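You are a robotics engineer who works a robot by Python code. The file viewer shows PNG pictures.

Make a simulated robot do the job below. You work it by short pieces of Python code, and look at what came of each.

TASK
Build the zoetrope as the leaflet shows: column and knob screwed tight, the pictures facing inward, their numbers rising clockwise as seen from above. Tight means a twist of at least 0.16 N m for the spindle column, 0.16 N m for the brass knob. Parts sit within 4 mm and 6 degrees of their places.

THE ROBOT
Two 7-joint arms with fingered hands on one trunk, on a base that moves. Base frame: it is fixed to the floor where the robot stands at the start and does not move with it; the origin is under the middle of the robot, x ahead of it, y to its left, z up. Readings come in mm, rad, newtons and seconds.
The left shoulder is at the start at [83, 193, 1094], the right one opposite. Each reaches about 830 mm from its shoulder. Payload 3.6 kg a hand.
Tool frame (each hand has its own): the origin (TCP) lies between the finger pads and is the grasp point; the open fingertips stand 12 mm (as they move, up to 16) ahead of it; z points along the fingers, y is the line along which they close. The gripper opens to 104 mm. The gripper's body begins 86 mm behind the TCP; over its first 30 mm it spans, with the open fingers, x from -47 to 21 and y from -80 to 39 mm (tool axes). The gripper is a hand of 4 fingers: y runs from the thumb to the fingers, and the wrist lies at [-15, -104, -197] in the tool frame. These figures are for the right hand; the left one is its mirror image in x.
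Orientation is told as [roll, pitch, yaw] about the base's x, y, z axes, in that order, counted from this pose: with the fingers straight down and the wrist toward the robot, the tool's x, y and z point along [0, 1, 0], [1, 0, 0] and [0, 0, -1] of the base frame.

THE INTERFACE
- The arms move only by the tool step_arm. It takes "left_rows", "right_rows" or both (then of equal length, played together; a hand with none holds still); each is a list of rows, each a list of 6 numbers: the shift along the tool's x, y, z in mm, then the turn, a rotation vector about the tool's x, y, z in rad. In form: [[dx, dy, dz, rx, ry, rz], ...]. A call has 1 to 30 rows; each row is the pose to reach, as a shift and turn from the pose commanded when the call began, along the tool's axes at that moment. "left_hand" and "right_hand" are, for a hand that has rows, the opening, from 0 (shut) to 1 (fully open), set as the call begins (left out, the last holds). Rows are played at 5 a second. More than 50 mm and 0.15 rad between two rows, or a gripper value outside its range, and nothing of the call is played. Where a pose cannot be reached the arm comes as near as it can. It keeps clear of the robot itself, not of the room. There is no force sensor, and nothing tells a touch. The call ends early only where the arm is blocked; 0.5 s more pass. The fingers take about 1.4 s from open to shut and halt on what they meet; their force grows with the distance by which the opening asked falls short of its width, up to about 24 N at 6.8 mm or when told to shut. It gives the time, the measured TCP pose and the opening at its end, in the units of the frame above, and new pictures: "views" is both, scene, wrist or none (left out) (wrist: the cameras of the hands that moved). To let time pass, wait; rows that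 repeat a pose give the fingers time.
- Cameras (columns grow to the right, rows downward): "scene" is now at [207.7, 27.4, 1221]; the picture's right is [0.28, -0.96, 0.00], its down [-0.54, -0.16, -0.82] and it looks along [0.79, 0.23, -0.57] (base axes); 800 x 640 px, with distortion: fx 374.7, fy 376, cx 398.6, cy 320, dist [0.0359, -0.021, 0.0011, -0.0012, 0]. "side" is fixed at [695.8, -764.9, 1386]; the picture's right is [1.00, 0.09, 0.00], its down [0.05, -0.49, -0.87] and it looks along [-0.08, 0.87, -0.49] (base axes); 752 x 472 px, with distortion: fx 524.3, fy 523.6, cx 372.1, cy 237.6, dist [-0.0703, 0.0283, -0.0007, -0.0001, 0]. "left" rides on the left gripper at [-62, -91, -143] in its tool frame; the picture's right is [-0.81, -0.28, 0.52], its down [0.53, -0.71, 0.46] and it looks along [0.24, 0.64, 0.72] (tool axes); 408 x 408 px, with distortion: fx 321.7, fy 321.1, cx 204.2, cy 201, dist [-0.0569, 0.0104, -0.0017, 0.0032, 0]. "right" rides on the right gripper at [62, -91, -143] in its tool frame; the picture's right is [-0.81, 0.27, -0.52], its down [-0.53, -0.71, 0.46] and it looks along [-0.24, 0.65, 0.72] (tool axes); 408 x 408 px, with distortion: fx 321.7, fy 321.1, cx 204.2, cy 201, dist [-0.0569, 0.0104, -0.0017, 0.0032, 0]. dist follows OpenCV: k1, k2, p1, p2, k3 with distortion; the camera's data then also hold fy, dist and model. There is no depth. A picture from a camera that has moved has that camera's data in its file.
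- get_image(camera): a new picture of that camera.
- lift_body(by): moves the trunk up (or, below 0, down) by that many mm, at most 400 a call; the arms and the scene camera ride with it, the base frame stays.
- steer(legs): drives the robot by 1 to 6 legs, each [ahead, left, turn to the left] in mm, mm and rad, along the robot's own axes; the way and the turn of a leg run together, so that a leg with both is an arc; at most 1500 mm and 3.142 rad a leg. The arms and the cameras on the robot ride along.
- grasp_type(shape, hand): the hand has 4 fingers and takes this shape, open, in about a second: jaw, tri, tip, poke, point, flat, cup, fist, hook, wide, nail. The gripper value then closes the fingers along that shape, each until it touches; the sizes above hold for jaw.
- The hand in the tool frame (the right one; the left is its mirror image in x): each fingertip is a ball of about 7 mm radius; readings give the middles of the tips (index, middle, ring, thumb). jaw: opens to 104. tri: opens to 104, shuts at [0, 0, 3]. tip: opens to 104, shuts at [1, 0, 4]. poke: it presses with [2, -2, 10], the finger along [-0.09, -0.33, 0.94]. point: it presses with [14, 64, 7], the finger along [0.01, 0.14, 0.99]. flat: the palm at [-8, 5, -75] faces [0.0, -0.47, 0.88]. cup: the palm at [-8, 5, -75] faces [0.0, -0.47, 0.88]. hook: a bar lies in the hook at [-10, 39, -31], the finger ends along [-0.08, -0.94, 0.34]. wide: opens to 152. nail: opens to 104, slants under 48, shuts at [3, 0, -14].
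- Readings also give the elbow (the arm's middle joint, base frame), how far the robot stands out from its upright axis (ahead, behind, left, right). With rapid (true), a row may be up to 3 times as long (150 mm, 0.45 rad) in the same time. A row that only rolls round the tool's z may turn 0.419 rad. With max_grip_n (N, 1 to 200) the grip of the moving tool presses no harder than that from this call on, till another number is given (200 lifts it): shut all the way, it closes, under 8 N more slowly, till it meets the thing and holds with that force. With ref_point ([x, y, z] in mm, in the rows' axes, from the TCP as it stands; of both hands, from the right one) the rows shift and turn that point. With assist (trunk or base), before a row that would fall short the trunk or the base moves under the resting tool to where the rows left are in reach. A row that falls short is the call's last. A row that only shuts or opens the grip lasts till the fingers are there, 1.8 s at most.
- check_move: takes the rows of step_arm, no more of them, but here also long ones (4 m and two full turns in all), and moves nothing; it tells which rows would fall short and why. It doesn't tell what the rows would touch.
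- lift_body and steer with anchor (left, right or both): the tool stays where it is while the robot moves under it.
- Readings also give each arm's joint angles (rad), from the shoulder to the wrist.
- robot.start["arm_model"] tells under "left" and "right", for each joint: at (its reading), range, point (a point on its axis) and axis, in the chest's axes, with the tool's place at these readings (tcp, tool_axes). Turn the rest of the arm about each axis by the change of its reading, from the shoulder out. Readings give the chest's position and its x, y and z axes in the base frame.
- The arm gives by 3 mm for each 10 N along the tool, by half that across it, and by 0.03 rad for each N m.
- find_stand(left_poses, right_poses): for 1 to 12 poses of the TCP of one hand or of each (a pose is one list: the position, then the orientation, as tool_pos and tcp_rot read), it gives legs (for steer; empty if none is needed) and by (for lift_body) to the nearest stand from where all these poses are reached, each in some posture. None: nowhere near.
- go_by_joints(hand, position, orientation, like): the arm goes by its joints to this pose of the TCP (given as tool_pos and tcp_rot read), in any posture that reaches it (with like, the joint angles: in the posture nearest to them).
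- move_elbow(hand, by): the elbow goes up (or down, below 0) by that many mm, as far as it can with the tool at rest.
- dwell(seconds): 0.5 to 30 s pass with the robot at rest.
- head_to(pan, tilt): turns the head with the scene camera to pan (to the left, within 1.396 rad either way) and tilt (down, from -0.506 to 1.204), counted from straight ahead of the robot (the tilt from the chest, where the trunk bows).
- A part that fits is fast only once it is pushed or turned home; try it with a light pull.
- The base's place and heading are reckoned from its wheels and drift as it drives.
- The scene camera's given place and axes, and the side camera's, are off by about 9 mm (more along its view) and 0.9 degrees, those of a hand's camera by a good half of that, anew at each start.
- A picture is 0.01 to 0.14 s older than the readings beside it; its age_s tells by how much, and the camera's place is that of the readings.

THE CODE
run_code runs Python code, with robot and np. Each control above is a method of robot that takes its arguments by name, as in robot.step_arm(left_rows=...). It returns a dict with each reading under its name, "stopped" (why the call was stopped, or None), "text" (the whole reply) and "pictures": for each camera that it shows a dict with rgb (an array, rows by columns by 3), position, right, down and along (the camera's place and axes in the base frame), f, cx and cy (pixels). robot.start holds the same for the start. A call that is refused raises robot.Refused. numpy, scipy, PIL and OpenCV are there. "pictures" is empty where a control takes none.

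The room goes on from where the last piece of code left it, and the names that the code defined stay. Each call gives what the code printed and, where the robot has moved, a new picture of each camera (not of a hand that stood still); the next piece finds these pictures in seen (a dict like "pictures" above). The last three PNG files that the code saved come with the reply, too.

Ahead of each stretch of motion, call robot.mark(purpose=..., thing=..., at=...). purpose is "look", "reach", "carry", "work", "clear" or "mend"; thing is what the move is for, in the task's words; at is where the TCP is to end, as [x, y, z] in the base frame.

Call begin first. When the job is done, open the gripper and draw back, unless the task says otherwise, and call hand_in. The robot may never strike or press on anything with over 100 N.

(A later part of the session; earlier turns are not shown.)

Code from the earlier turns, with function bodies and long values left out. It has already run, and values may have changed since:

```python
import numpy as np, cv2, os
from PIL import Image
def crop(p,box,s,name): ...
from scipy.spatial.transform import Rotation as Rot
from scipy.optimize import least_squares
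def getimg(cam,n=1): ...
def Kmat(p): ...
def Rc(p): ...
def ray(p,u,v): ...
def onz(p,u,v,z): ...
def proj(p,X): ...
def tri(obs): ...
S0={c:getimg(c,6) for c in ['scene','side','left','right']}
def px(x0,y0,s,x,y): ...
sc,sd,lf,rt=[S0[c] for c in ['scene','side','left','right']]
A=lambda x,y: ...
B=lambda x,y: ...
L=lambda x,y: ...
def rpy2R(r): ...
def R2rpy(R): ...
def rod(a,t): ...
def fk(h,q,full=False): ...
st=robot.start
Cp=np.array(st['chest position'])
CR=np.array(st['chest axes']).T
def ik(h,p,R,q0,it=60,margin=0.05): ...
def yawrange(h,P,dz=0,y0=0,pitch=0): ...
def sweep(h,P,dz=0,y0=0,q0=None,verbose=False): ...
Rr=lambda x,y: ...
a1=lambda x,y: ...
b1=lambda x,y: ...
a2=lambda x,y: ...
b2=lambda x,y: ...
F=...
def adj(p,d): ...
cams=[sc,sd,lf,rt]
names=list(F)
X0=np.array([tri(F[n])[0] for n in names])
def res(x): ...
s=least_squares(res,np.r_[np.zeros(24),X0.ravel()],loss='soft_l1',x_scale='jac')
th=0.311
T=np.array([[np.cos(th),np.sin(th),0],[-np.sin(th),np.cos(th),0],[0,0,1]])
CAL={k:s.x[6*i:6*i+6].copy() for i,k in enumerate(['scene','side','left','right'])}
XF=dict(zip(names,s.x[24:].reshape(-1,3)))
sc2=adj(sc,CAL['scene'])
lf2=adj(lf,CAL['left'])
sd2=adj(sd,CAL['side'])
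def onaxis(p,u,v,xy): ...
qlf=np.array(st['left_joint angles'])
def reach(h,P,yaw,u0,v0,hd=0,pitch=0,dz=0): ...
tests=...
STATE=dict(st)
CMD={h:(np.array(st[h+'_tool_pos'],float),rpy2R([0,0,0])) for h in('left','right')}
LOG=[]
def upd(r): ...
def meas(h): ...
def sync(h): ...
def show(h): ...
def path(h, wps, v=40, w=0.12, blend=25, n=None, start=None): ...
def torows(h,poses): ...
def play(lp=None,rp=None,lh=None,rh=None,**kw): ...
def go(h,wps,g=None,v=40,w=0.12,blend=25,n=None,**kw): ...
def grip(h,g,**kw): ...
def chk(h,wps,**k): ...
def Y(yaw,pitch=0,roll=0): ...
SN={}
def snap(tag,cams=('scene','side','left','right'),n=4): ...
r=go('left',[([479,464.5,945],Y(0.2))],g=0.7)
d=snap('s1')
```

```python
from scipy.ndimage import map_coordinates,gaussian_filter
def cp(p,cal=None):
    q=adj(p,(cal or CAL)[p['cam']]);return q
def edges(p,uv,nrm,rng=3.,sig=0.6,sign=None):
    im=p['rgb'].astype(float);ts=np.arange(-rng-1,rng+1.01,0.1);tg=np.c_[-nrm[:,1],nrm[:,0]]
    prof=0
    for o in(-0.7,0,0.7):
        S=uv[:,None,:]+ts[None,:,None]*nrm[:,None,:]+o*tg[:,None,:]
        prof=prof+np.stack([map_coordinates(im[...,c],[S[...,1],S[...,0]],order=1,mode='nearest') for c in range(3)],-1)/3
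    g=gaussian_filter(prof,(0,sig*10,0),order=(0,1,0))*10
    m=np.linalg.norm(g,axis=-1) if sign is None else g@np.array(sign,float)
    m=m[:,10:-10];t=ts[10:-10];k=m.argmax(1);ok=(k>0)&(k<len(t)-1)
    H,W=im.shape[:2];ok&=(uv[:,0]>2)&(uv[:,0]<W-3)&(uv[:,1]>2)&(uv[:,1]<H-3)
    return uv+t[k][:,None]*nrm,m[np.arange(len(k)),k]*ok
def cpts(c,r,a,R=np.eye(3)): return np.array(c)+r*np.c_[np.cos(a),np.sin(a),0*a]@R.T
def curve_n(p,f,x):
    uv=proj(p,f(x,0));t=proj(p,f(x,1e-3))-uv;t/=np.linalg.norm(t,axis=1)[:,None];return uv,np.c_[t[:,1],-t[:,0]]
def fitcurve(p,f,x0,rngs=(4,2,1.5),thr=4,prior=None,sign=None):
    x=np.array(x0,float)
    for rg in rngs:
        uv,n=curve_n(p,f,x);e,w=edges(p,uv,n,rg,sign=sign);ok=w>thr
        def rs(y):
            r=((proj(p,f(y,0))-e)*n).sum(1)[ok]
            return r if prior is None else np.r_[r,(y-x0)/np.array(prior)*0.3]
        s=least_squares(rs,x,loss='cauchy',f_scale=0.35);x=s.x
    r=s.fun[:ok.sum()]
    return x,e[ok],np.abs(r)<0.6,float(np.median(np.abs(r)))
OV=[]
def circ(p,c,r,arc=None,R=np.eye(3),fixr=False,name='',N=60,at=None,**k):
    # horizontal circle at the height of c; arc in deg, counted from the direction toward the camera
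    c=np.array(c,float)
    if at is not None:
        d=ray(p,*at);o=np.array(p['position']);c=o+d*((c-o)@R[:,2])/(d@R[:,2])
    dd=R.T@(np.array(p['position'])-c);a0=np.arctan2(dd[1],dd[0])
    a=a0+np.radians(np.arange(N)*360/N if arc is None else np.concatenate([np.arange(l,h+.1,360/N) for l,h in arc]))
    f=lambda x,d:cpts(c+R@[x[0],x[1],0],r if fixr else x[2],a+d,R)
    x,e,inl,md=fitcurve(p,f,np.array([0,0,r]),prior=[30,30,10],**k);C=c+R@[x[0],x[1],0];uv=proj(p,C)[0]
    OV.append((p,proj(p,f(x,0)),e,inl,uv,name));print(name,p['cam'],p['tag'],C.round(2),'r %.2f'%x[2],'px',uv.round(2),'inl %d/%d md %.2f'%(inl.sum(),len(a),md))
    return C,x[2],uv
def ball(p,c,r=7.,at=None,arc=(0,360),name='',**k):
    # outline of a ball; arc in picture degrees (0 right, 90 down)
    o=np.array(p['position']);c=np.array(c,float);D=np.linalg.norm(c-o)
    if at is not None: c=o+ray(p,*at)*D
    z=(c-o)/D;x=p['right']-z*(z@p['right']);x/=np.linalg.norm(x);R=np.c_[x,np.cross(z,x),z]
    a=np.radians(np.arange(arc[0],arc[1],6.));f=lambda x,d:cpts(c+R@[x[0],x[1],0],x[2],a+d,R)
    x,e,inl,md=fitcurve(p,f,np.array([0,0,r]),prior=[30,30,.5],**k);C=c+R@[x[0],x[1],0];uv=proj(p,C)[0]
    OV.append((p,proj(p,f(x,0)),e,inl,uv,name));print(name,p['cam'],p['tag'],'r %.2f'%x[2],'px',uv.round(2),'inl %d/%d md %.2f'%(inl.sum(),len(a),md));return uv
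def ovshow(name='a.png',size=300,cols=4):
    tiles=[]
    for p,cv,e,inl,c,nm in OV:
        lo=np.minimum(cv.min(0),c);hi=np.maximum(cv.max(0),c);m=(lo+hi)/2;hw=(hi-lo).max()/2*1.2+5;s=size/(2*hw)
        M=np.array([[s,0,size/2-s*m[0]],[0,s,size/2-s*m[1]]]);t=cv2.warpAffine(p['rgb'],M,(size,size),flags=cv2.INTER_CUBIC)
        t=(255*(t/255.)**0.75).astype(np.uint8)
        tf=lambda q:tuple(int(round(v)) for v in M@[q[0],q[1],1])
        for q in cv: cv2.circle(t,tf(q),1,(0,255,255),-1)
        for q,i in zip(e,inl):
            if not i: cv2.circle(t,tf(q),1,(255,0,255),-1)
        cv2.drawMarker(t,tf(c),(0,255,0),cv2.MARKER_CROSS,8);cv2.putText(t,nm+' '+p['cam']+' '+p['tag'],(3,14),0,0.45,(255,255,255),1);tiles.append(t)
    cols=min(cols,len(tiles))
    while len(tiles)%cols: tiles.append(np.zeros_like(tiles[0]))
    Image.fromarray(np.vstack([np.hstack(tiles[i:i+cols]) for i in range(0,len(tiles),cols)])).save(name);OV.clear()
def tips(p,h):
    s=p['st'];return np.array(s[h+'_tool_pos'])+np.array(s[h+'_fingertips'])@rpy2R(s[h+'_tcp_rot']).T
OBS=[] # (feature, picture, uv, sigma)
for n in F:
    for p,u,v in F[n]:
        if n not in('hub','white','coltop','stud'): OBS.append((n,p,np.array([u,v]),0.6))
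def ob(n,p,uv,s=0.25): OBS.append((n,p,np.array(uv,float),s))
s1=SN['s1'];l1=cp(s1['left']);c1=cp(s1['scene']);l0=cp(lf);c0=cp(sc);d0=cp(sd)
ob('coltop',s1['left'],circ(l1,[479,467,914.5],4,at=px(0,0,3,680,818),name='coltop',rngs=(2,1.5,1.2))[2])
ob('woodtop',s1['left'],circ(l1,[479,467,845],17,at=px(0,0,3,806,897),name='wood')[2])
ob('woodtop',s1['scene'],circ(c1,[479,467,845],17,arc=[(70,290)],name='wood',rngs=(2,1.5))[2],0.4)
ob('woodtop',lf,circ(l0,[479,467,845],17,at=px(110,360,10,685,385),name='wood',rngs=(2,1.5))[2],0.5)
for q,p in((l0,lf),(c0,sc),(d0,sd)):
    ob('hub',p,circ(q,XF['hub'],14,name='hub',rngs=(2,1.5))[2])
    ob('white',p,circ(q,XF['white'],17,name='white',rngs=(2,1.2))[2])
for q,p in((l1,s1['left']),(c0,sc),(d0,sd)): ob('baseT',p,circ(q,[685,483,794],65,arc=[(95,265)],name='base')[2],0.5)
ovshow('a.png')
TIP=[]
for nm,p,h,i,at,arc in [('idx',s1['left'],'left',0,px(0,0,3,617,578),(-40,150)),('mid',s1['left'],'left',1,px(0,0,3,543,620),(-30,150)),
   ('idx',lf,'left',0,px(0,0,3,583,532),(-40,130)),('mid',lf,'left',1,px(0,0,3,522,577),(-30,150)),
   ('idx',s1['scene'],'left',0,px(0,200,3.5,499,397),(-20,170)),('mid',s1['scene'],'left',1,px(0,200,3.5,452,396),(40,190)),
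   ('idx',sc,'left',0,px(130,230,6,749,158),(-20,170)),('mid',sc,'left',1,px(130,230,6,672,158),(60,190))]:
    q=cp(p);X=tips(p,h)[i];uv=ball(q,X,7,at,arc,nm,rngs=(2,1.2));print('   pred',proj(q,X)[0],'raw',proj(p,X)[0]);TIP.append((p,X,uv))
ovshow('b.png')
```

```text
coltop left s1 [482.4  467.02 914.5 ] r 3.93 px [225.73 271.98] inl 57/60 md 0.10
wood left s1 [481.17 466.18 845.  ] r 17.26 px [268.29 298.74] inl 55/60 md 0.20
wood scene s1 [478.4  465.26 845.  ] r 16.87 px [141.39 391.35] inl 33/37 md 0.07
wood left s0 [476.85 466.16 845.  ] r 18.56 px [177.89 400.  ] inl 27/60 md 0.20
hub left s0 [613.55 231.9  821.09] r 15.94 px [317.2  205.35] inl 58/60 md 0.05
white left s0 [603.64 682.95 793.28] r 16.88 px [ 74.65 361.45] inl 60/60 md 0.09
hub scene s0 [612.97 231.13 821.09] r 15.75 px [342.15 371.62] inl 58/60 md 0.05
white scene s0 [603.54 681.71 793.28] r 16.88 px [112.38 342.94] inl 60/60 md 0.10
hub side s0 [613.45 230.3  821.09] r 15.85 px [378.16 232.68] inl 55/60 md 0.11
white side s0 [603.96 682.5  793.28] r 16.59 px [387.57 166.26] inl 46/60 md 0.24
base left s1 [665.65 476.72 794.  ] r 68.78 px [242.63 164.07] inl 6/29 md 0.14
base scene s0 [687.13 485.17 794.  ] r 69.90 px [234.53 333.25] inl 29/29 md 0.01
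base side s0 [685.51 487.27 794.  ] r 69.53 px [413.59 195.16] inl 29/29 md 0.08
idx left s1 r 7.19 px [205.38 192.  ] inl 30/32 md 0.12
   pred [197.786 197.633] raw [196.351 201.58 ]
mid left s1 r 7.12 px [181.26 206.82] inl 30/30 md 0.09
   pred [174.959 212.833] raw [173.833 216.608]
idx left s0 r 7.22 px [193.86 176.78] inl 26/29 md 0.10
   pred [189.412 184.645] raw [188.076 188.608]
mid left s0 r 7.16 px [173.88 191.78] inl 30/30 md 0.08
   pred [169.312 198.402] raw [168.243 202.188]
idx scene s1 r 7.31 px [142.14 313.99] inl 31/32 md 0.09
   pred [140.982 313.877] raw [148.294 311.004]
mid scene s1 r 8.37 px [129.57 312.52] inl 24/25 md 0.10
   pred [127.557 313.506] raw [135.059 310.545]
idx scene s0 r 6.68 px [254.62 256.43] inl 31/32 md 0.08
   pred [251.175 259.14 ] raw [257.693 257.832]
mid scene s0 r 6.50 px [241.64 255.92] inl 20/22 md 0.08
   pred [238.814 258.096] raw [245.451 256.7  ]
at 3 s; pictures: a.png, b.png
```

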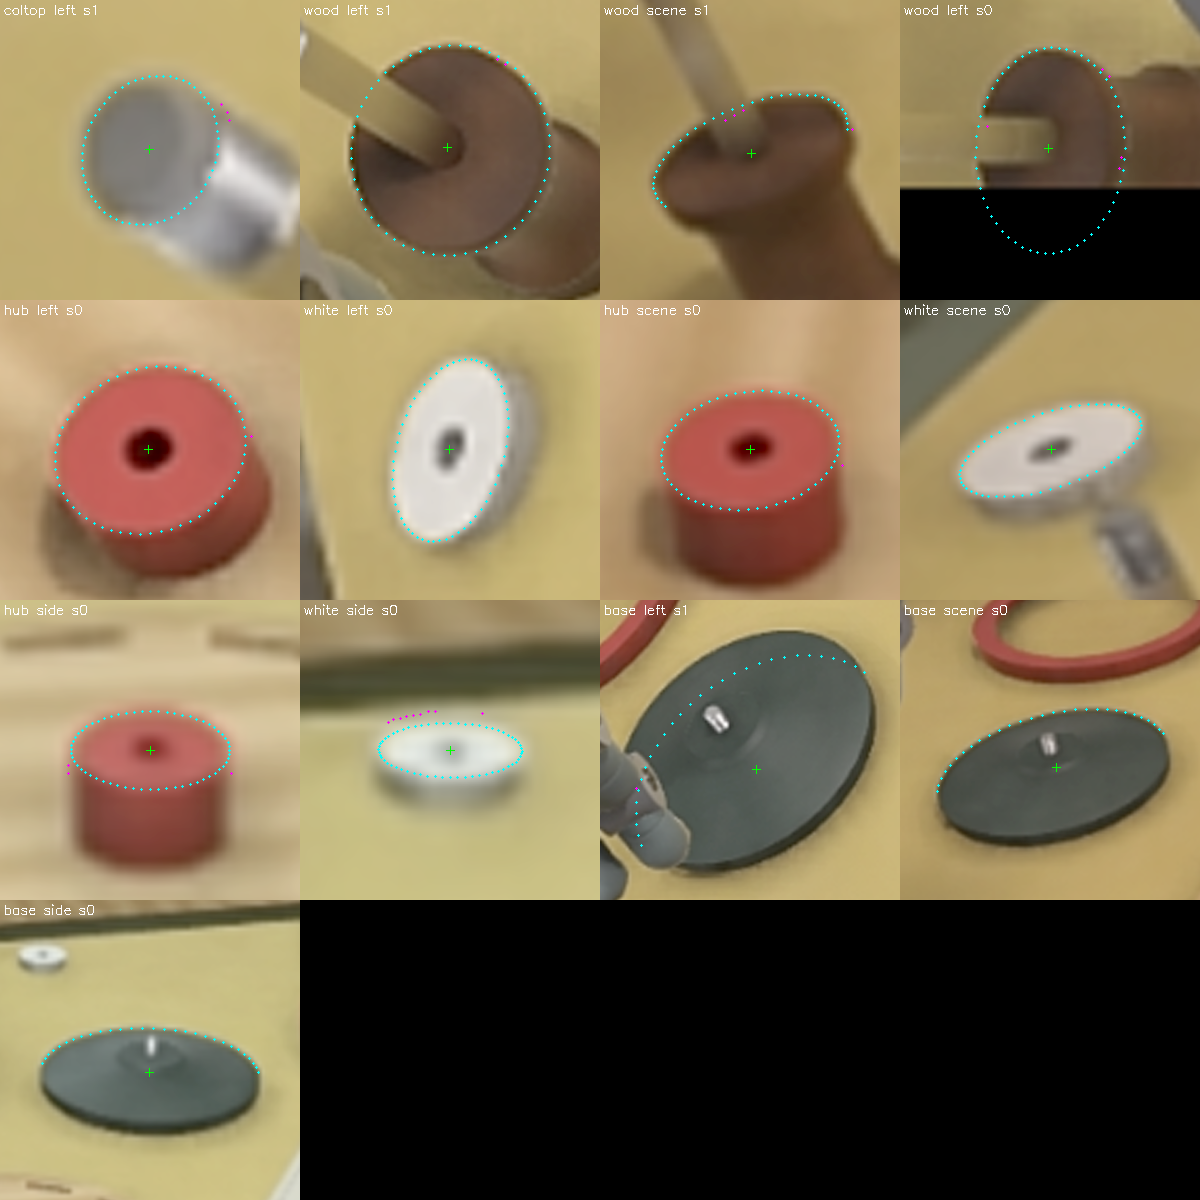

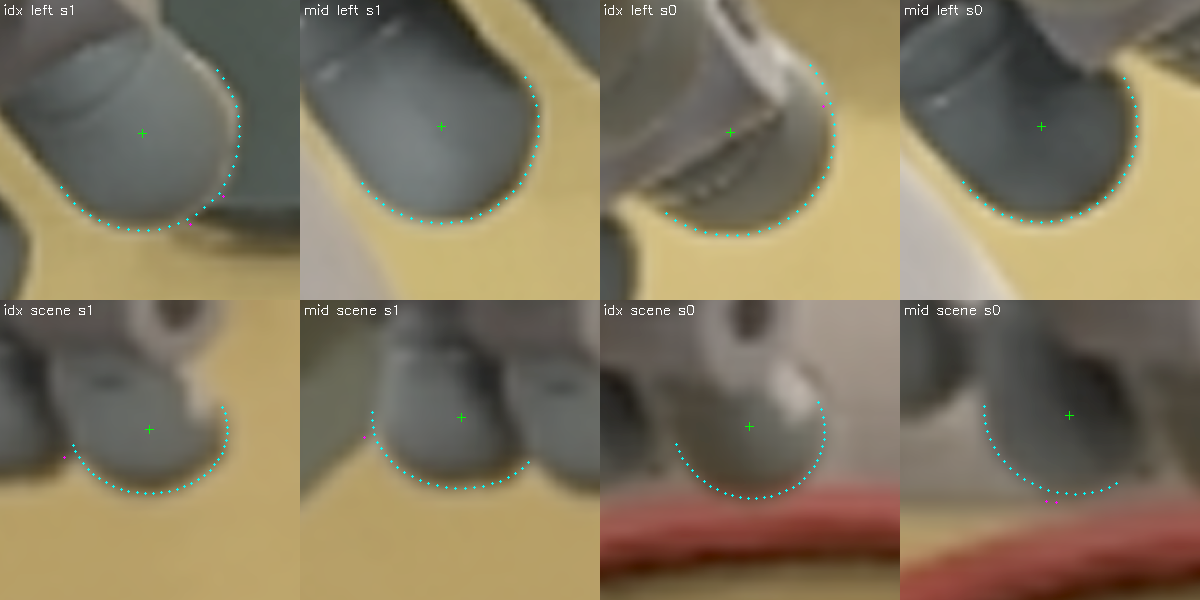

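```python
OBS=[o for o in OBS if not(o[0]=='baseT' and o[1] is s1['left']) and not(o[0]=='woodtop' and o[1] is lf)]
ob('baseT',s1['left'],circ(l1,[685,483,794],70,arc=[(95,200)],at=px(0,0,3,715,460),name='base',rngs=(5,3,1.5))[2],0.5)
ob('coltop',lf,circ(l0,[479,467,914.5],3.9,at=px(110,360,10,235,384),name='coltop',arc=[(80,280)],fixr=True,rngs=(1.5,1.2))[2],0.5)
ob('coltop',s1['scene'],px(0,200,3.5,421,529),0.6);ob('coltop',sc,px(95,330,10,258,215),0.6)
ob('lfBL',s1['left'],px(0,0,3,1084,168),0.7);ob('lfBL',s1['scene'],px(0,200,3.5,1186,462),0.7)
ob('blue',s1['left'],circ(l1,[932,441,795],9,at=px(0,0,3,699,117),name='blue',rngs=(1.5,1.2))[2],0.4)
ob('blue',s1['scene'],circ(c1,[932,441,795],9,at=px(0,200,3.5,1100,271),name='blue',rngs=(1.2,1.))[2],0.5)
ob('hub',s1['scene'],circ(c1,XF['hub'],16,name='hub',rngs=(2,1.5))[2]);ob('white',s1['scene'],circ(c1,XF['white'],17,name='white',rngs=(2,1.2))[2])
ovshow('a.png')
for tag in SN:
  for h in('left','right'):
    p=SN[tag][h];s=p['st'];R=rpy2R(s[h+'_tcp_rot']);print(tag,h,R.T@(p['position']-s[h+'_tool_pos']),(Rc(p)@R).ravel())
def BA(OBS,TIP,cams=('scene','side','left','right'),cal0=None,sig0=None,pn=(0.7,0.0015),verbose=True,fixed={}):
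    names=sorted({o[0] for o in OBS});pics=[]
    for o in list(OBS)+[(None,t[0]) for t in TIP]:
        if not any(o[1] is q for q in pics): pics.append(o[1])
    pi={id(p):i for i,p in enumerate(pics)}
    names=[n for n in names if sum(o[0]==n for o in OBS)>1 or n in fixed]
    X0=np.array([fixed[n][0] if n in fixed else tri([(cp(o[1]),*o[2]) for o in OBS if o[0]==n])[0] for n in names]);ni={n:i for i,n in enumerate(names)}
    nc=len(cams)*6;npi=len(pics)*6;byp=[[o for o in OBS if o[1] is p and o[0] in ni] for p in pics];byt=[[t for t in TIP if t[0] is p] for p in pics]
    S0_={'scene':1,'side':1,'left':.6,'right':.6}
    def res(x):
        X=x[nc+npi:].reshape(-1,3);r=[]
        for i,p in enumerate(pics):
            k=cams.index(p['cam']);dc=x[6*k:6*k+6];dp=x[nc+6*i:nc+6*i+6];q=adj(p,dc+dp)
            if byp[i]: r.append(((proj(q,X[[ni[o[0]] for o in byp[i]]])-np.array([o[2] for o in byp[i]]))/np.array([o[3] for o in byp[i]])[:,None]).ravel())
            for t in byt[i]:
                D=np.linalg.norm(t[1]-p['position']);r.append((proj(adj(p,dc),t[1])[0]-t[2])/(1.2*p['f']/D+0.3))
        n1=sum(len(a) for a in r)
        for i,p in enumerate(pics):
            s=1e-2 if p['cam']=='side' else 1;r.append(x[nc+6*i:nc+6*i+6]/(np.repeat(pn,3)*s))
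        for k,c in enumerate(cams): r.append((x[6*k:6*k+6]-(0 if cal0 is None else cal0[c]))/(np.array([5,5,8,.009,.009,.009])*S0_[c] if sig0 is None else sig0[c]))
        for n in fixed: r.append((X[ni[n]]-fixed[n][0])/fixed[n][1])
        res.n1=n1;return np.concatenate(r)
    x0=np.r_[np.concatenate([CAL[c] for c in cams]),np.zeros(npi),X0.ravel()]
    s=least_squares(res,x0,loss='soft_l1',f_scale=1.5,x_scale='jac');cov=np.linalg.pinv(s.jac.T@s.jac);sdv=np.sqrt(np.diag(cov))
    cal={c:s.x[6*k:6*k+6].copy() for k,c in enumerate(cams)};X=dict(zip(names,s.x[nc+npi:].reshape(-1,3)));SX=dict(zip(names,sdv[nc+npi:].reshape(-1,3)))
    if verbose:
        print('rms',np.sqrt(np.mean(s.fun[:res.n1]**2)).round(2),'pose rms',np.sqrt(np.mean(s.fun[res.n1:res.n1+npi]**2)).round(2))
        for k,c in enumerate(cams): print(c,cal[c][:3].round(1),(cal[c][3:]*1e3).round(1),'+-',sdv[6*k:6*k+3].round(1),(sdv[6*k+3:6*k+6]*1e3).round(1))
    BA.pp={(p['tag'],p['cam']):s.x[nc+6*i:nc+6*i+6] for i,p in enumerate(pics)}
    return cal,X,SX
cal,X,SX=BA(OBS,TIP);CAL.update(cal)
for n in X: print(n,X[n].round(1),SX[n].round(1))
for p,Xt,uv in TIP: print(p['cam'],p['tag'],(proj(cp(p),Xt)[0]-uv).round(1))
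```

```text
base left s1 [689.59 484.38 794.  ] r 70.02 px [234.02 152.77] inl 18/18 md 0.07
coltop left s0 [479.18 468.02 914.5 ] r 3.90 px [132.76 397.75] inl 26/34 md 0.17
blue left s1 [932.59 442.47 795.  ] r 10.52 px [232.53  38.86] inl 53/60 md 0.05
blue scene s1 [930.31 439.71 795.  ] r 10.91 px [313.84 277.2 ] inl 54/60 md 0.15
hub scene s1 [612.9  231.05 821.09] r 15.75 px [341.91 370.62] inl 57/60 md 0.04
white scene s1 [603.61 681.69 793.28] r 16.87 px [111.55 341.96] inl 60/60 md 0.09
s0 left [ -63.878  -89.993 -143.863] [-0.811 -0.274  0.518  0.532 -0.714  0.455  0.245  0.644  0.725]
s0 right [  61.654  -92.7   -145.662] [-0.811  0.273 -0.518 -0.532 -0.713  0.457 -0.244  0.646  0.723]
s1 left [ -63.658  -89.009 -143.08 ] [-0.81  -0.276  0.518  0.534 -0.713  0.454  0.244  0.644  0.725]
s1 right [  61.554  -92.6   -145.662] [-0.811  0.273 -0.517 -0.532 -0.713  0.457 -0.244  0.646  0.723]
rms 0.46 pose rms 0.16
scene [-2.1  2.5  9.6] [5.4 4.  8.4] +- [1.8 2.  2.4] [4.1 3.1 3. ]
side [-0.8  4.5  6.3] [-5.4  1.2  2. ] +- [3.7 3.9 6.3] [3.2 3.4 4.7]
left [-4.4  6.6  7.6] [-0.8 -1.4 -0.9] +- [1.1 0.9 2.4] [3.3 3.9 3. ]
right [ 3.6 -2.4 -4.6] [-0.1  0.4  1.4] +- [2.6 2.2 2.5] [4.3 4.3 3.5]
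baseT [688.9 490.7 790.8] [2.9 2.3 3. ]
blue [938.3 448.9 788.1] [5.5 2.6 3.8]
boltFL [671.9 -20.7 786.3] [2.7 2.1 2.8]
c10L [ 693.3 -248.4  884.3] [2.8 3.1 2.6]
c10R [ 704.2 -287.   886. ] [2.9 3.3 2.7]
c11L [ 672.1 -179.8  884.6] [2.7 2.7 2.6]
c11R [ 683.3 -218.7  884.6] [2.7 2.9 2.6]
c4L [812.5  14.1 884.4] [3.1 2.1 2.5]
c4R [823.1 -23.6 886.6] [3.2 2.2 2.6]
c5L [629.  -41.7 884.7] [2.4 2.1 2.4]
c5R [640.9 -80.3 885.7] [2.5 2.2 2.5]
c7L [720.3 -14.1 885.1] [2.7 2.  2.5]
c7R [731.5 -51.5 887.3] [2.8 2.2 2.5]
c9L [ 876.5 -192.7  883.6] [3.5 3.  2.8]
c9R [ 887.  -230.6  884.9] [3.6 3.3 2.9]
coltop [481.1 473.  912.5] [1.8 1.9 2.3]
hub [616.4 238.3 815.5] [2.3 1.4 2.5]
lfBL [753.6 306.2 781.9] [3.  1.8 2.9]
lfTL [ 890.7  365.1 1044.7] [3.8 1.9 2.2]
lfTR [1059.6  -21.  1043.3] [4.4 2.7 2.7]
rackFL [599.1 -28.5 782. ] [2.4 2.1 2.8]
rackFR [ 687.5 -315.   782.4] [3.  3.5 3.1]
white [607.6 691.1 788.1] [2.9 4.3 3.7]
woodtop [481.1 473.3 840.5] [1.8 1.9 2.6]
left s1 [-1.7 -1.3]
left s1 [-1.1 -0.3]
left s0 [0.9 1. ]
left s0 [0.2 0.4]
scene s1 [ 0.6 -0.9]
scene s1 [-0.4  0.2]
scene s0 [-0.4  1. ]
scene s0 [0.1 0.5]
at 3 s; pictures: a.png
```

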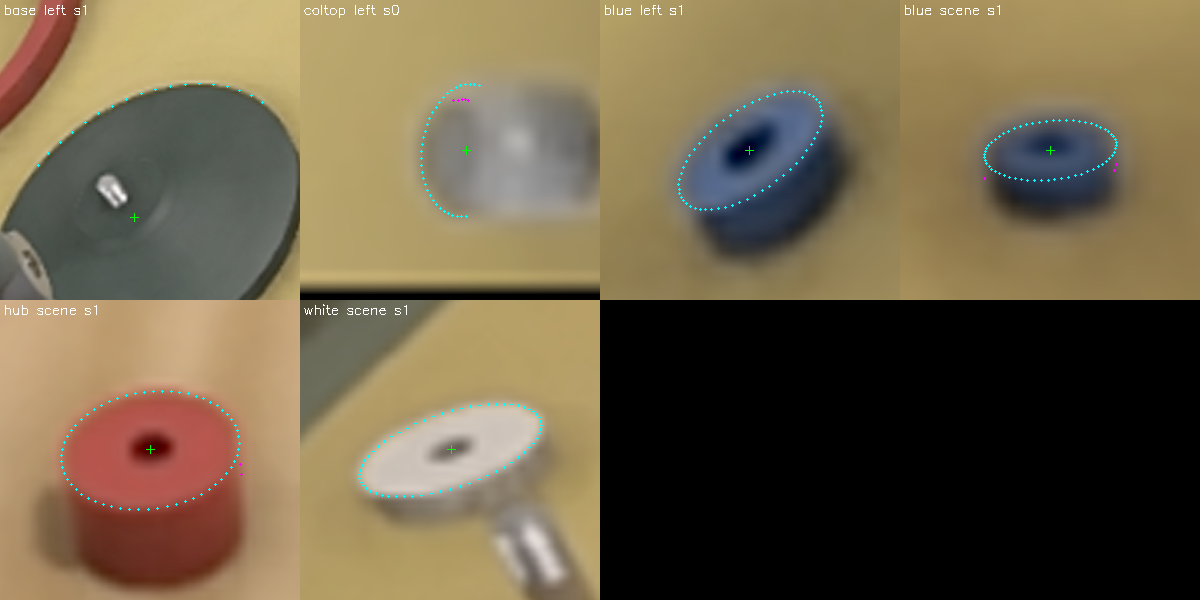

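```python
r=go('left',[([481.5,471.5,925],Y(0.2)),([481.5,471.5,858],Y(0.2))],g=0.55,v=30,blend=10)
print(STATE['left_fingertips'])
d=snap('s2');crop(d['left'],(0,0,408,408),3,'a.png');crop(d['scene'],(20,280,220,450),6,'b.png')
```

```text
left pos [481.2 471.5 859.3] rpy [-0.002  0.003  0.201] err [-0.3  0.   1.3] [-0.003  0.003  0.001] w 56.7 q [ 0.54  1.09  0.35  1.88  0.97 -1.36  0.31]
[[-8.7, 35.1, 5.0], [8.7, 35.7, 4.0], [24.0, -7.9, -55.2], [-0.1, -36.1, 2.9]]
at 4 s; pictures: scene, left, side, a.png, b.png
```

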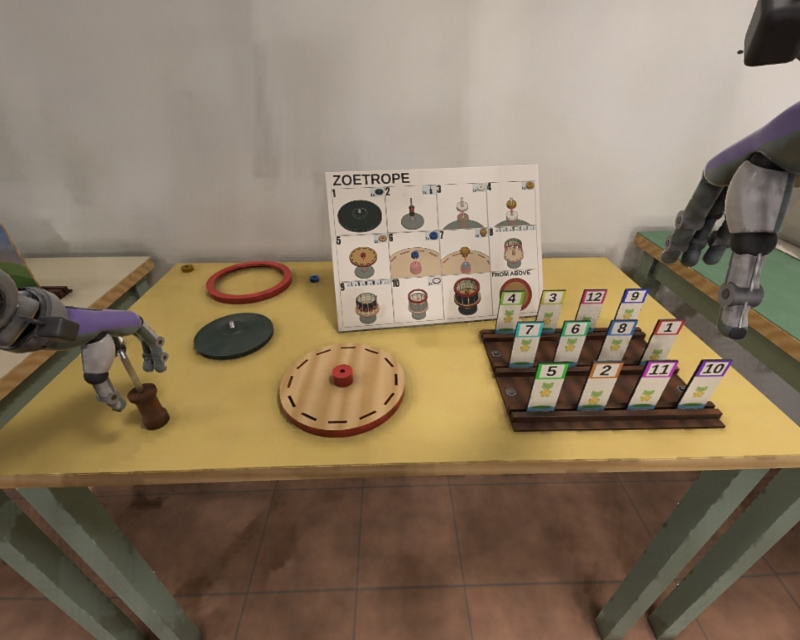

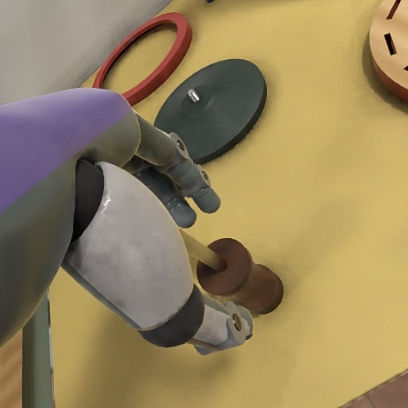

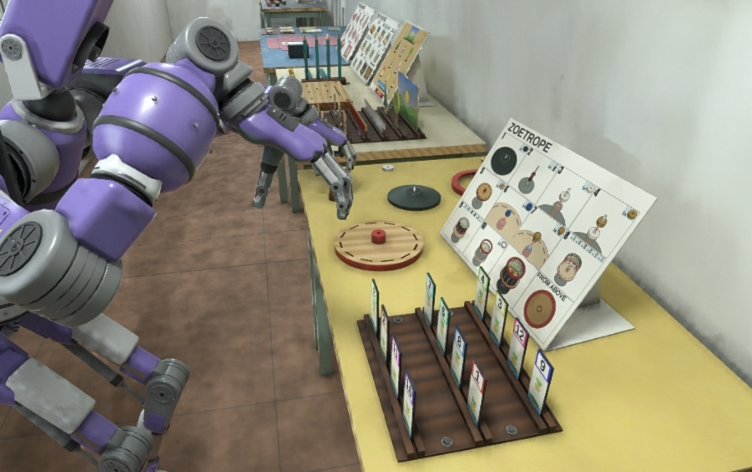

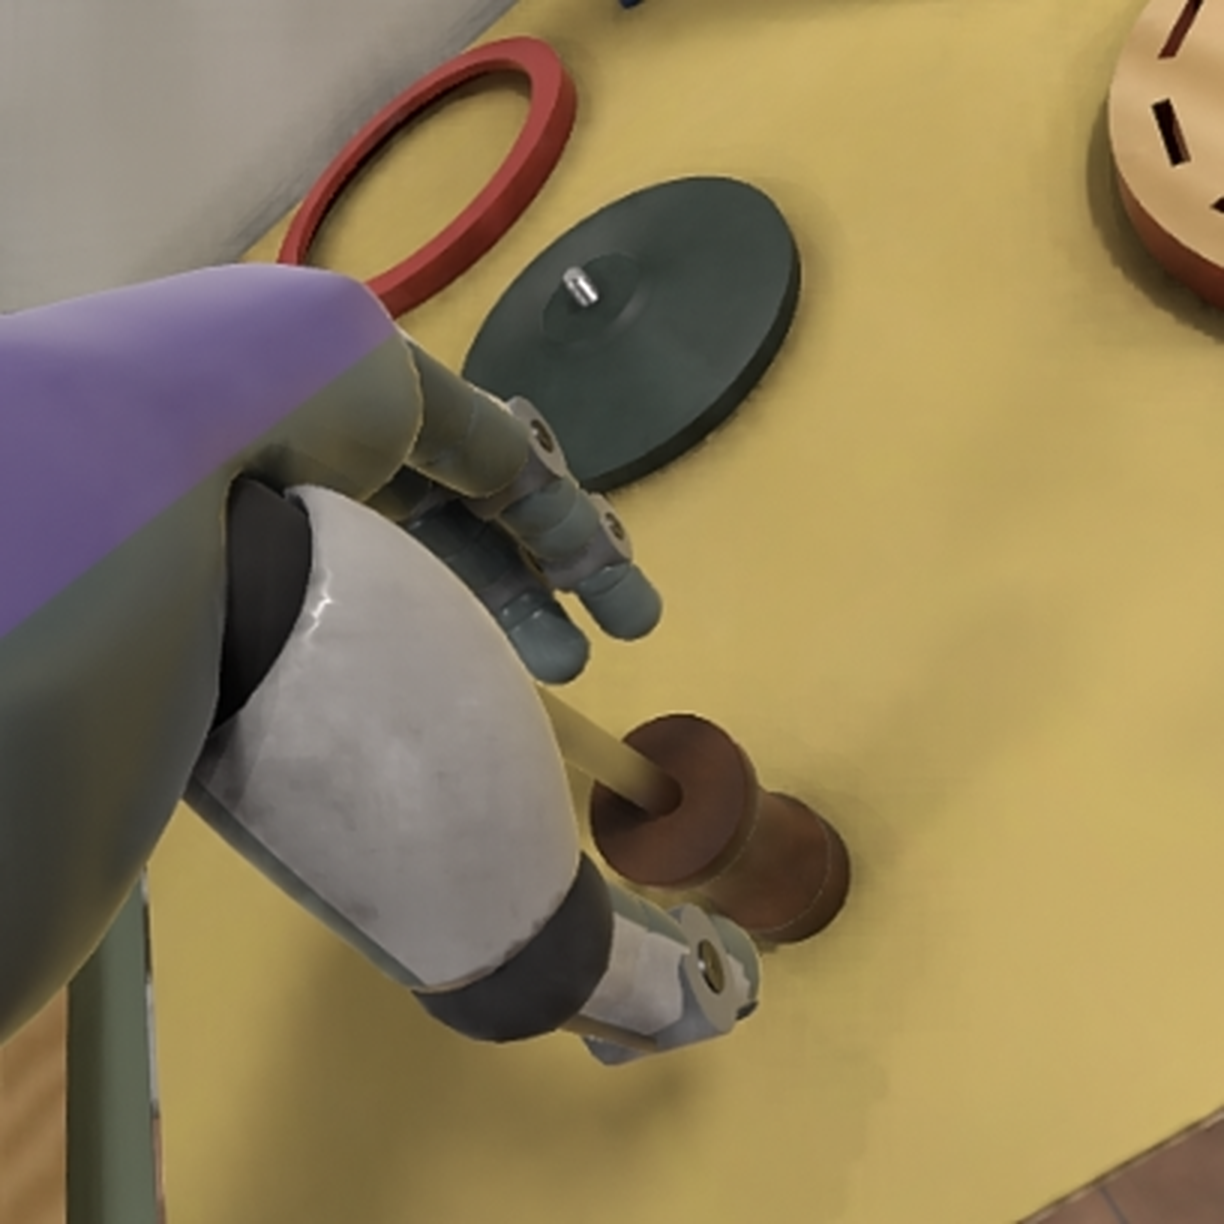

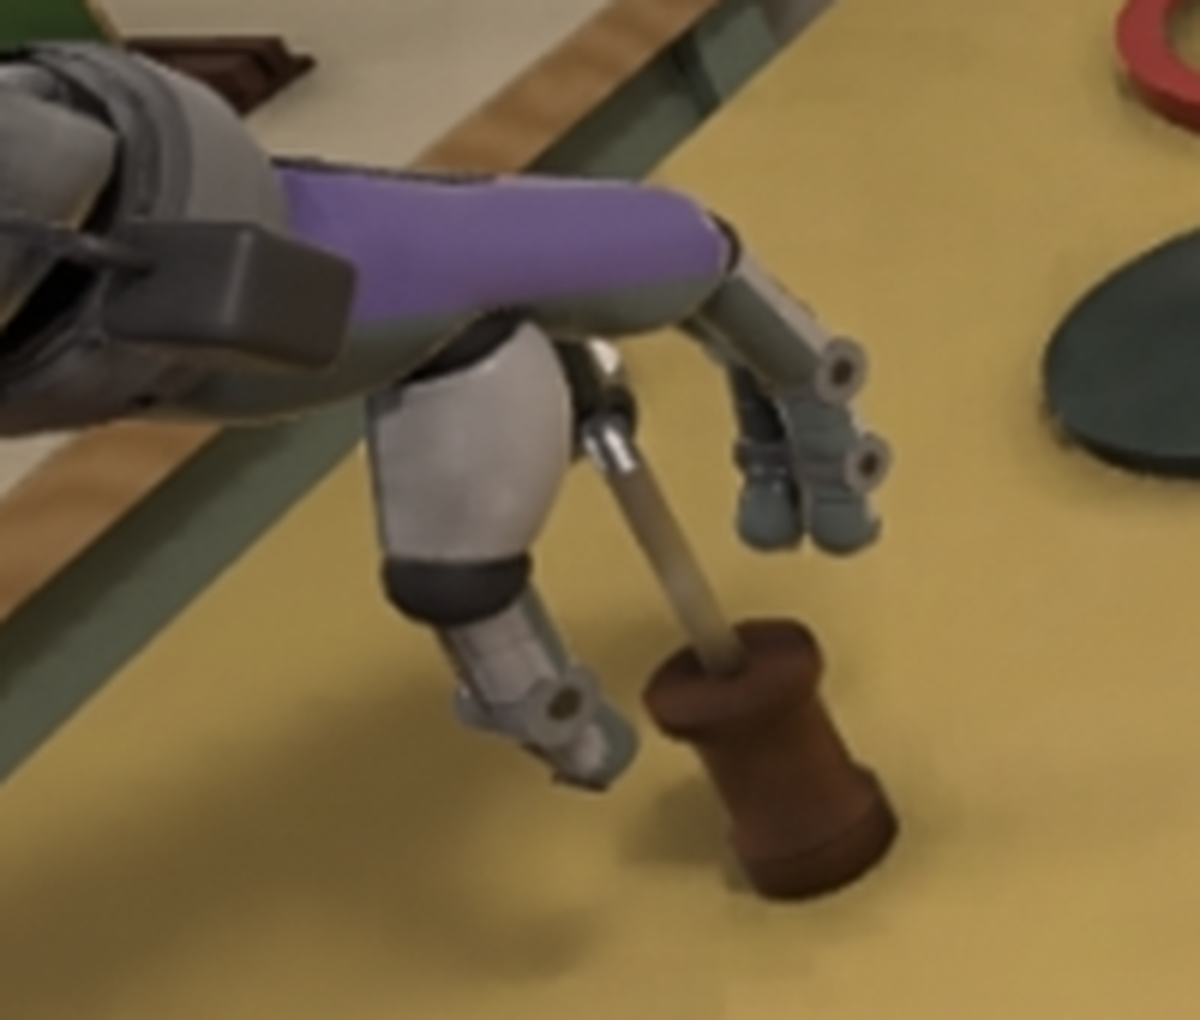

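```python
s2=SN['s2'];l2=cp(s2['left']);c2=cp(s2['scene'])
ob('woodtop',s2['left'],circ(l2,X['woodtop'],17.3,name='wood')[2])
ob('woodtop',s2['scene'],circ(c2,X['woodtop'],17.3,arc=[(70,290)],name='wood',rngs=(2,1.5))[2],0.4)
ob('baseT',s2['left'],circ(l2,X['baseT'],70,arc=[(95,250)],name='base',rngs=(5,3,1.5))[2],0.5)
ob('hub',s2['scene'],circ(c2,X['hub'],16,name='hub',rngs=(2,1.5))[2])
def addtips(p,h,lst,rngs=(3,1.5,1.2)):
    q=cp(p)
    for i,arc in lst:
        Xt=tips(p,h)[i];uv=ball(q,Xt,7,None,arc,'tip%d'%i,rngs=rngs);print('   pred-obs',(proj(q,Xt)[0]-uv).round(1));TIP.append((p,Xt,uv))
addtips(s2['left'],'left',[(0,(-40,150)),(1,(-30,150))]);addtips(s2['scene'],'left',[(0,(-10,150)),(1,(40,190))],(1.5,1.2))
cal,X,SX=BA(OBS,TIP);CAL.update(cal)
for n in ('woodtop','coltop','baseT','hub'): print(n,X[n].round(1),SX[n].round(1))
def draw(p,box,s,name,curves=(),pts=(),gamma=0.8):
    im=Image.fromarray(p['rgb']).crop(box);im=np.array(im.resize((int(im.width*s),int(im.height*s)),Image.LANCZOS));im=(255*(im/255.)**gamma).astype(np.uint8)
    tf=lambda q:(int(round((q[0]+.5-box[0])*s-.5)),int(round((q[1]+.5-box[1])*s-.5)))
    cols=[(0,255,255),(255,0,255),(0,255,0),(255,128,0),(255,255,255),(0,0,255)]
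    for i,c in enumerate(curves):
        for q in proj(p,c): cv2.circle(im,tf(q),1,cols[i%6],-1)
    for i,c in enumerate(pts): cv2.drawMarker(im,tf(proj(p,c)[0]),cols[i%6],cv2.MARKER_CROSS,12)
    Image.fromarray(im).save(name)
aa=np.radians(np.arange(0,360,5.));l2=cp(s2['left']);c2=cp(s2['scene']);w=X['woodtop']
cv=[cpts(w,17.3,aa),cpts(w-[0,0,8],17.3,aa),cpts(w-[0,0,50],19,aa),cpts(w-[0,0,60],19,aa)]
pL,RL=meas('left')
draw(l2,(180,220,300,330),9,'a.png',cv);draw(c2,(70,300,190,440),8,'b.png',cv,[pL+RL@[0,0,z] for z in(-53,-65,-75,-85)]+list(tips(s2['scene'],'left')[2:]));ovshow('c.png')
```

```text
wood left s2 [479.86 474.47 840.53] r 16.95 px [220.84 264.93] inl 44/60 md 0.12
wood scene s2 [480.81 472.81 840.53] r 16.98 px [141.35 391.39] inl 34/37 md 0.07
base left s2 [687.53 491.19 790.81] r 69.88 px [202.62 107.14] inl 24/26 md 0.01
hub scene s2 [616.22 238.11 815.51] r 15.84 px [341.89 370.6 ] inl 57/60 md 0.09
tip0 left s2 r 6.80 px [208.76 201.92] inl 32/32 md 0.10
   pred-obs [-0.8 -3. ]
tip1 left s2 r 6.92 px [184.79 216.57] inl 30/30 md 0.08
   pred-obs [-0.9 -4.1]
tip0 scene s2 r 7.27 px [160.32 366.94] inl 27/27 md 0.07
   pred-obs [ 0.1 -0. ]
tip1 scene s2 r 7.40 px [148.62 366.36] inl 25/25 md 0.07
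   pred-obs [-0.1 -0.7]
rms 0.47 pose rms 0.27
scene [-1.9  2.2 10. ] [4.7 3.3 9. ] +- [1.7 2.  2.3] [3.9 2.9 2.8]
side [-0.4  5.3  6.2] [-5.1  1.6  2.5] +- [3.7 3.9 6.1] [3.  3.3 4.7]
left [-4.6  5.6  8.5] [-2.1 -1.9 -0. ] +- [0.9 0.8 2.2] [3.1 3.6 2.9]
right [ 3.5 -2.5 -3.9] [-0.2  0.   1.6] +- [2.5 2.2 2.4] [4.3 4.3 3.5]
woodtop [481.8 474.4 839.7] [1.5 1.6 2.1]
coltop [482.  474.  911.9] [1.5 1.6 2. ]
baseT [689.7 491.5 790. ] [2.5 1.9 2.5]
hub [617.2 238.8 814.7] [2.  1.3 2.2]
at 4 s; pictures: a.png, b.png, c.png
```

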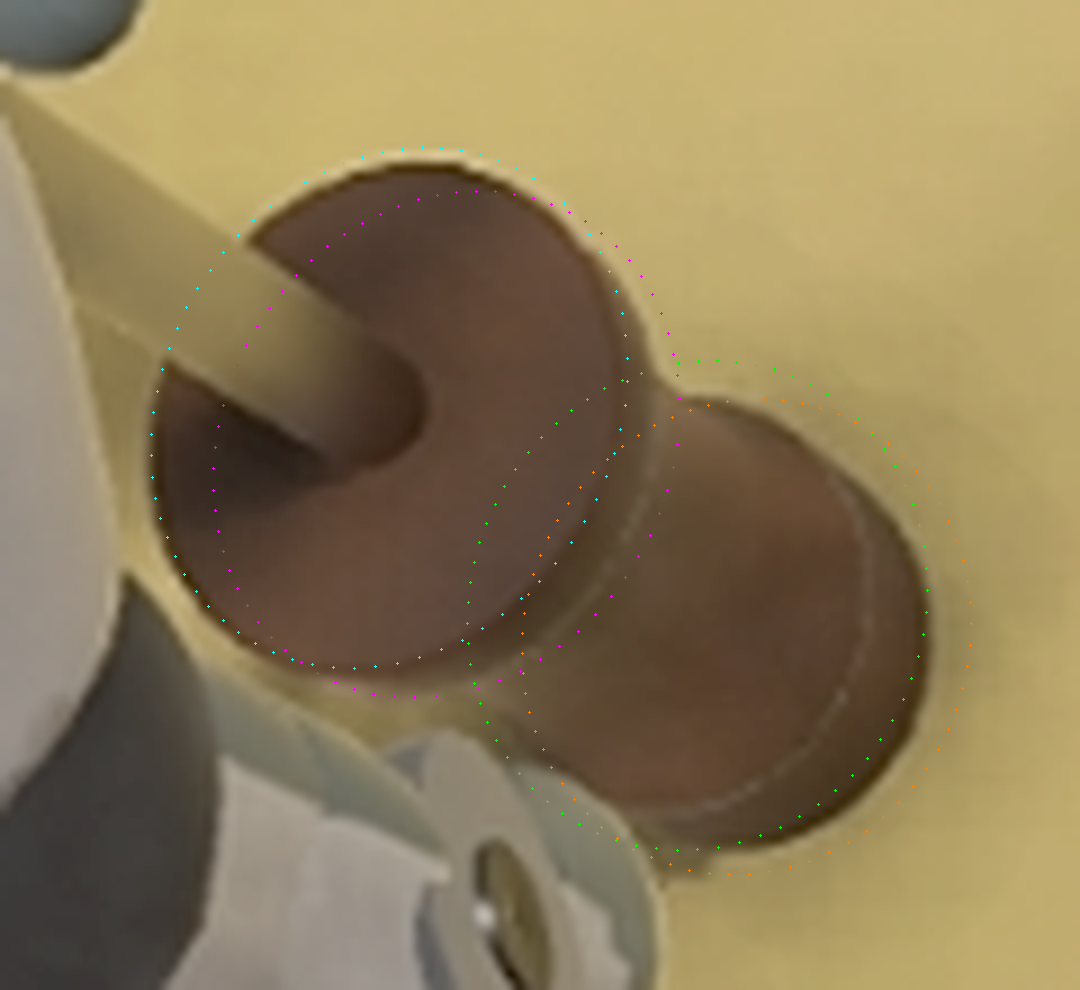

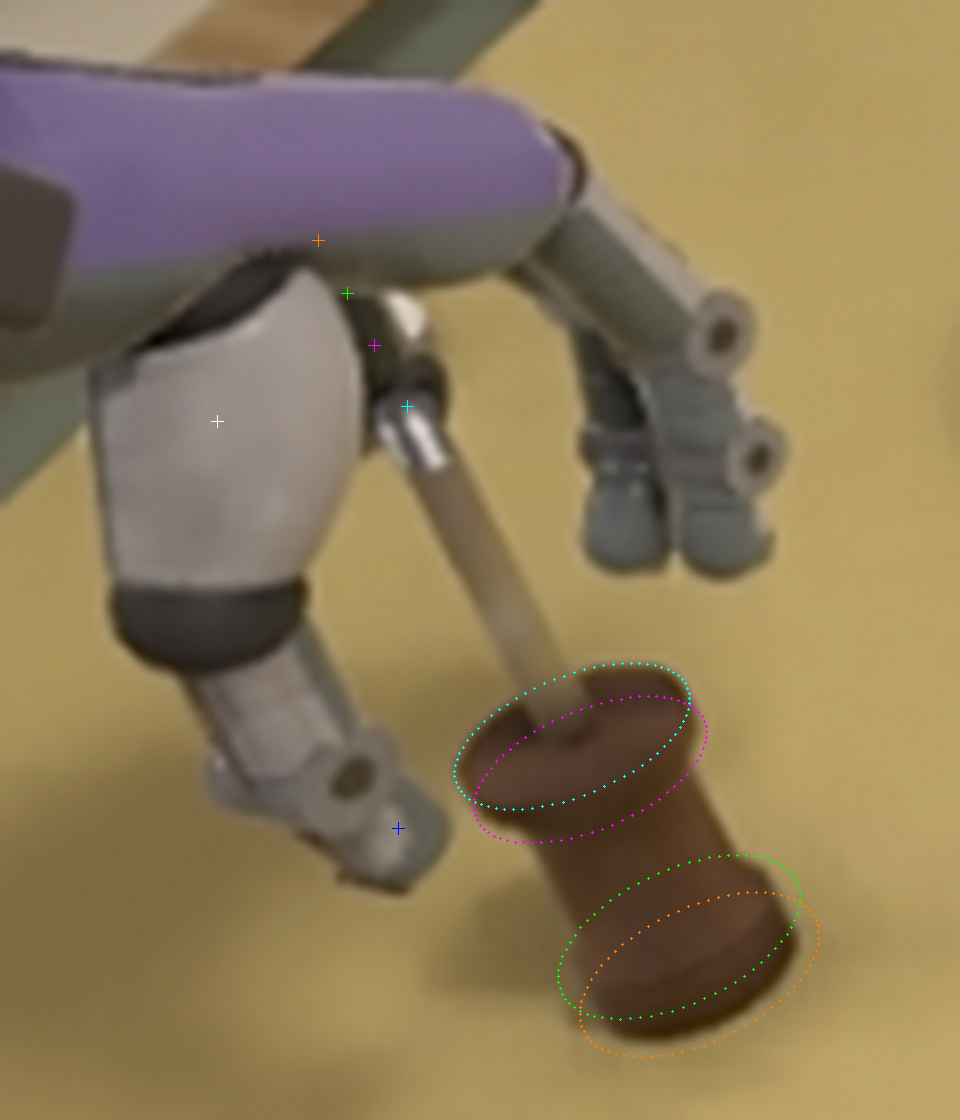

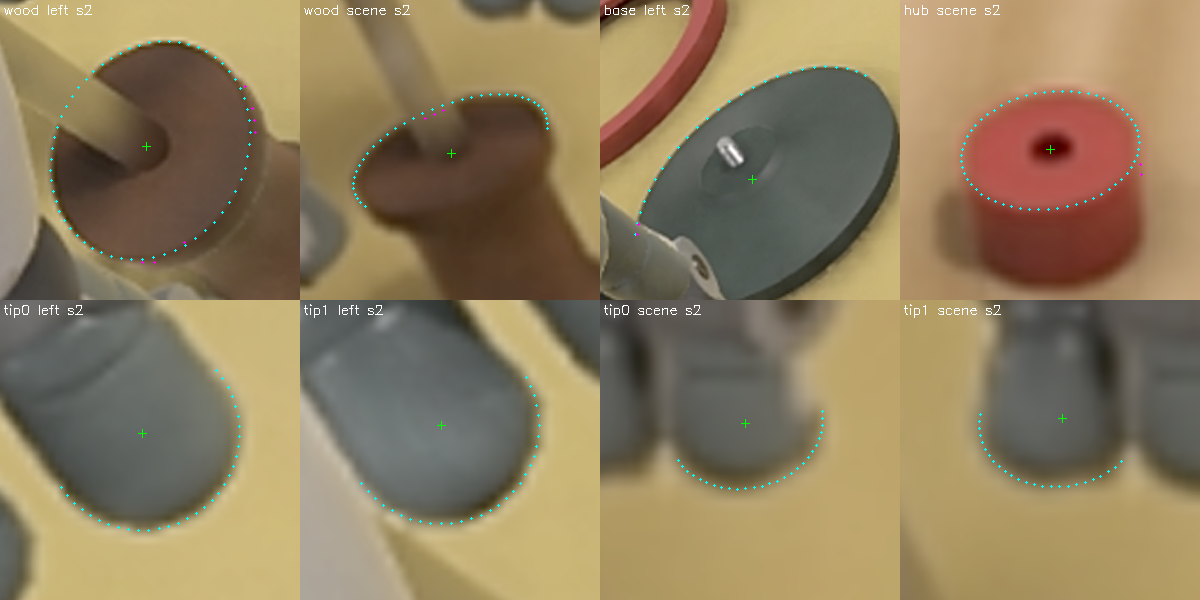

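```python
for tag in SN:
  for h in('left','right'):
    p=SN[tag][h];s=p['st'];R=rpy2R(s[h+'_tcp_rot']);o=R.T@(p['position']-s[h+'_tool_pos'])
    nom=np.array([-62 if h=='left' else 62,-91,-143]);pc=p['position']-R@nom
    Cp_=np.array(s['chest position']);CR_=np.array(s['chest axes']).T;pf=Cp_+CR_@fk(h,s[h+'_joint angles'])[0]
    print(tag,h,o.round(1),'cam-read',(pc-s[h+'_tool_pos']).round(1),'cam-cmd',(pc-p['cmd'][h][0]).round(1),'fk-cam',(pf-pc).round(1))
NOM={'left':np.array([-62,-91,-143.]),'right':np.array([62,-91,-143.])}
MR={h:Rot.from_matrix(np.array([Rc(SN[t][h])@rpy2R(SN[t][h]['st'][h+'_tcp_rot']) for t in SN])).mean().as_matrix() for h in NOM}
print(MR)
def toolc(p):
    h=p['cam'];R=Rot.from_matrix(Rc(p).T@MR[h]).as_matrix();return np.array(p['position'])-R@NOM[h],R
def tips(p,h):
    P_,R=toolc(SN[p['tag']][h]);return P_+np.array(p['st'][h+'_fingertips'])@R.T
TIP2=[]
for (p,Xt,uv),i in zip(TIP,[0,1]*6): TIP2.append((p,tips(p,'left')[i],uv))
TIP=TIP2
cal,X,SX=BA(OBS,TIP);CAL.update(cal)
for n in ('woodtop','coltop','baseT','hub'): print(n,X[n].round(1),SX[n].round(1))
for p,Xt,uv in TIP: print(p['cam'],p['tag'],(proj(cp(p),Xt)[0]-uv).round(1))
P_,R=toolc(s2['left']);print(P_,R2rpy(R),R.T@(X['woodtop']-P_))
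```

```text
s0 left [ -63.9  -90.  -143.9] cam-read [ 1.  -1.9  0.9] cam-cmd [ 1.  -1.9  0.9] fk-cam [-1.2  0.8  0.9]
s0 right [  61.7  -92.7 -145.7] cam-read [-1.7 -0.3  2.7] cam-cmd [-1.7 -0.3  2.7] fk-cam [ 1.5 -0.3 -1.5]
s1 left [ -63.7  -89.  -143.1] cam-read [ 2.3 -1.2  0.1] cam-cmd [1.8 0.3 0.5] fk-cam [-2.1 -0.2 -0.3]
s1 right [  61.6  -92.6 -145.7] cam-read [-1.6 -0.4  2.7] cam-cmd [-1.6 -0.3  2.7] fk-cam [ 1.9 -0.6 -3.3]
s2 left [ -62.6  -92.  -143. ] cam-read [-0.9 -0.7  0. ] cam-cmd [-1.2 -0.7  1.3] fk-cam [ 0.7 -0.8 -0.4]
s2 right [  61.7  -92.7 -145.7] cam-read [-1.7 -0.3  2.7] cam-cmd [-1.7 -0.3  2.7] fk-cam [ 2.  -0.6 -3.4]
{'left': array([[-0.81 , -0.276,  0.517],
       [ 0.533, -0.714,  0.455],
       [ 0.244,  0.644,  0.725]]), 'right': array([[-0.811,  0.273, -0.518],
       [-0.532, -0.713,  0.457],
       [-0.244,  0.646,  0.723]])}
rms 0.48 pose rms 0.28
scene [-0.2  1.1  9.5] [3.2 3.4 9.6] +- [1.7 1.9 2.3] [3.8 2.9 2.8]
side [-0.6  5.7  5. ] [-5.   1.8  3.5] +- [3.7 3.9 6. ] [3.  3.3 4.7]
left [-3.9  4.2  7.7] [-2.6 -1.3  0.6] +- [0.9 0.8 2.2] [3.1 3.6 2.9]
right [ 4.9 -2.2 -3.7] [-0.8  0.3  1.6] +- [2.7 2.2 2.4] [4.3 4.3 3.5]
woodtop [482.1 472.9 840.5] [1.5 1.6 2.1]
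coltop [482.3 472.4 912.7] [1.5 1.6 2. ]
baseT [690.  489.9 790.5] [2.5 1.9 2.5]
hub [617.4 237.2 815.3] [2.  1.3 2.2]
left s1 [-1.5 -1.8]
left s1 [-0.9 -0.9]
left s0 [0.7 1. ]
left s0 [-0.1  0.4]
scene s1 [ 1.6 -1.2]
scene s1 [ 0.6 -0.1]
scene s0 [-0.4  0.7]
scene s0 [0.  0.2]
left s2 [-0.1  0.7]
left s2 [-0.2 -0.4]
scene s2 [-0.6  1. ]
scene s2 [-0.8  0.3]
[480.406 470.484 859.199] [-0.003  0.003  0.2  ] [ 2.081  2.212 18.682]
at 4 s; pictures: none, as the robot has not moved
```

```python
def rel(h,d,rz=0):
    p,R=CMD[h];return (p+R@np.array(d,float),R@Rot.from_euler('z',rz).as_matrix())
r=go('left',[rel('left',[2.3,0.9,18.2])],g=0.46,n=3)
r=grip('left',0,max_grip_n=7)
print(STATE['left_fingertips'],STATE['clock'])
d=snap('s3');crop(d['left'],(120,150,330,360),5,'a.png');crop(d['scene'],(40,300,200,450),7,'b.png')
```

```text
left pos [481.7 474.2 839.4] rpy [-0.002  0.005  0.201] err [-0.2  0.3 -0.4] [-0.003  0.004  0.001] w 46.5 q [ 0.52  1.06  0.33  1.86  0.94 -1.32  0.3 ]
left pos [481.8 474.2 839.8] rpy [-0.002  0.003  0.201] err [-0.1  0.3  0. ] [-0.003  0.003  0.001] w 29.0 q [ 0.52  1.06  0.33  1.86  0.94 -1.32  0.3 ]
[[-9.3, 18.8, 4.6], [9.1, 21.0, 4.4], [25.3, -6.6, -55.5], [-0.1, -23.7, 2.8]] 6.4
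at 6 s; pictures: scene, left, side, a.png, b.png
```

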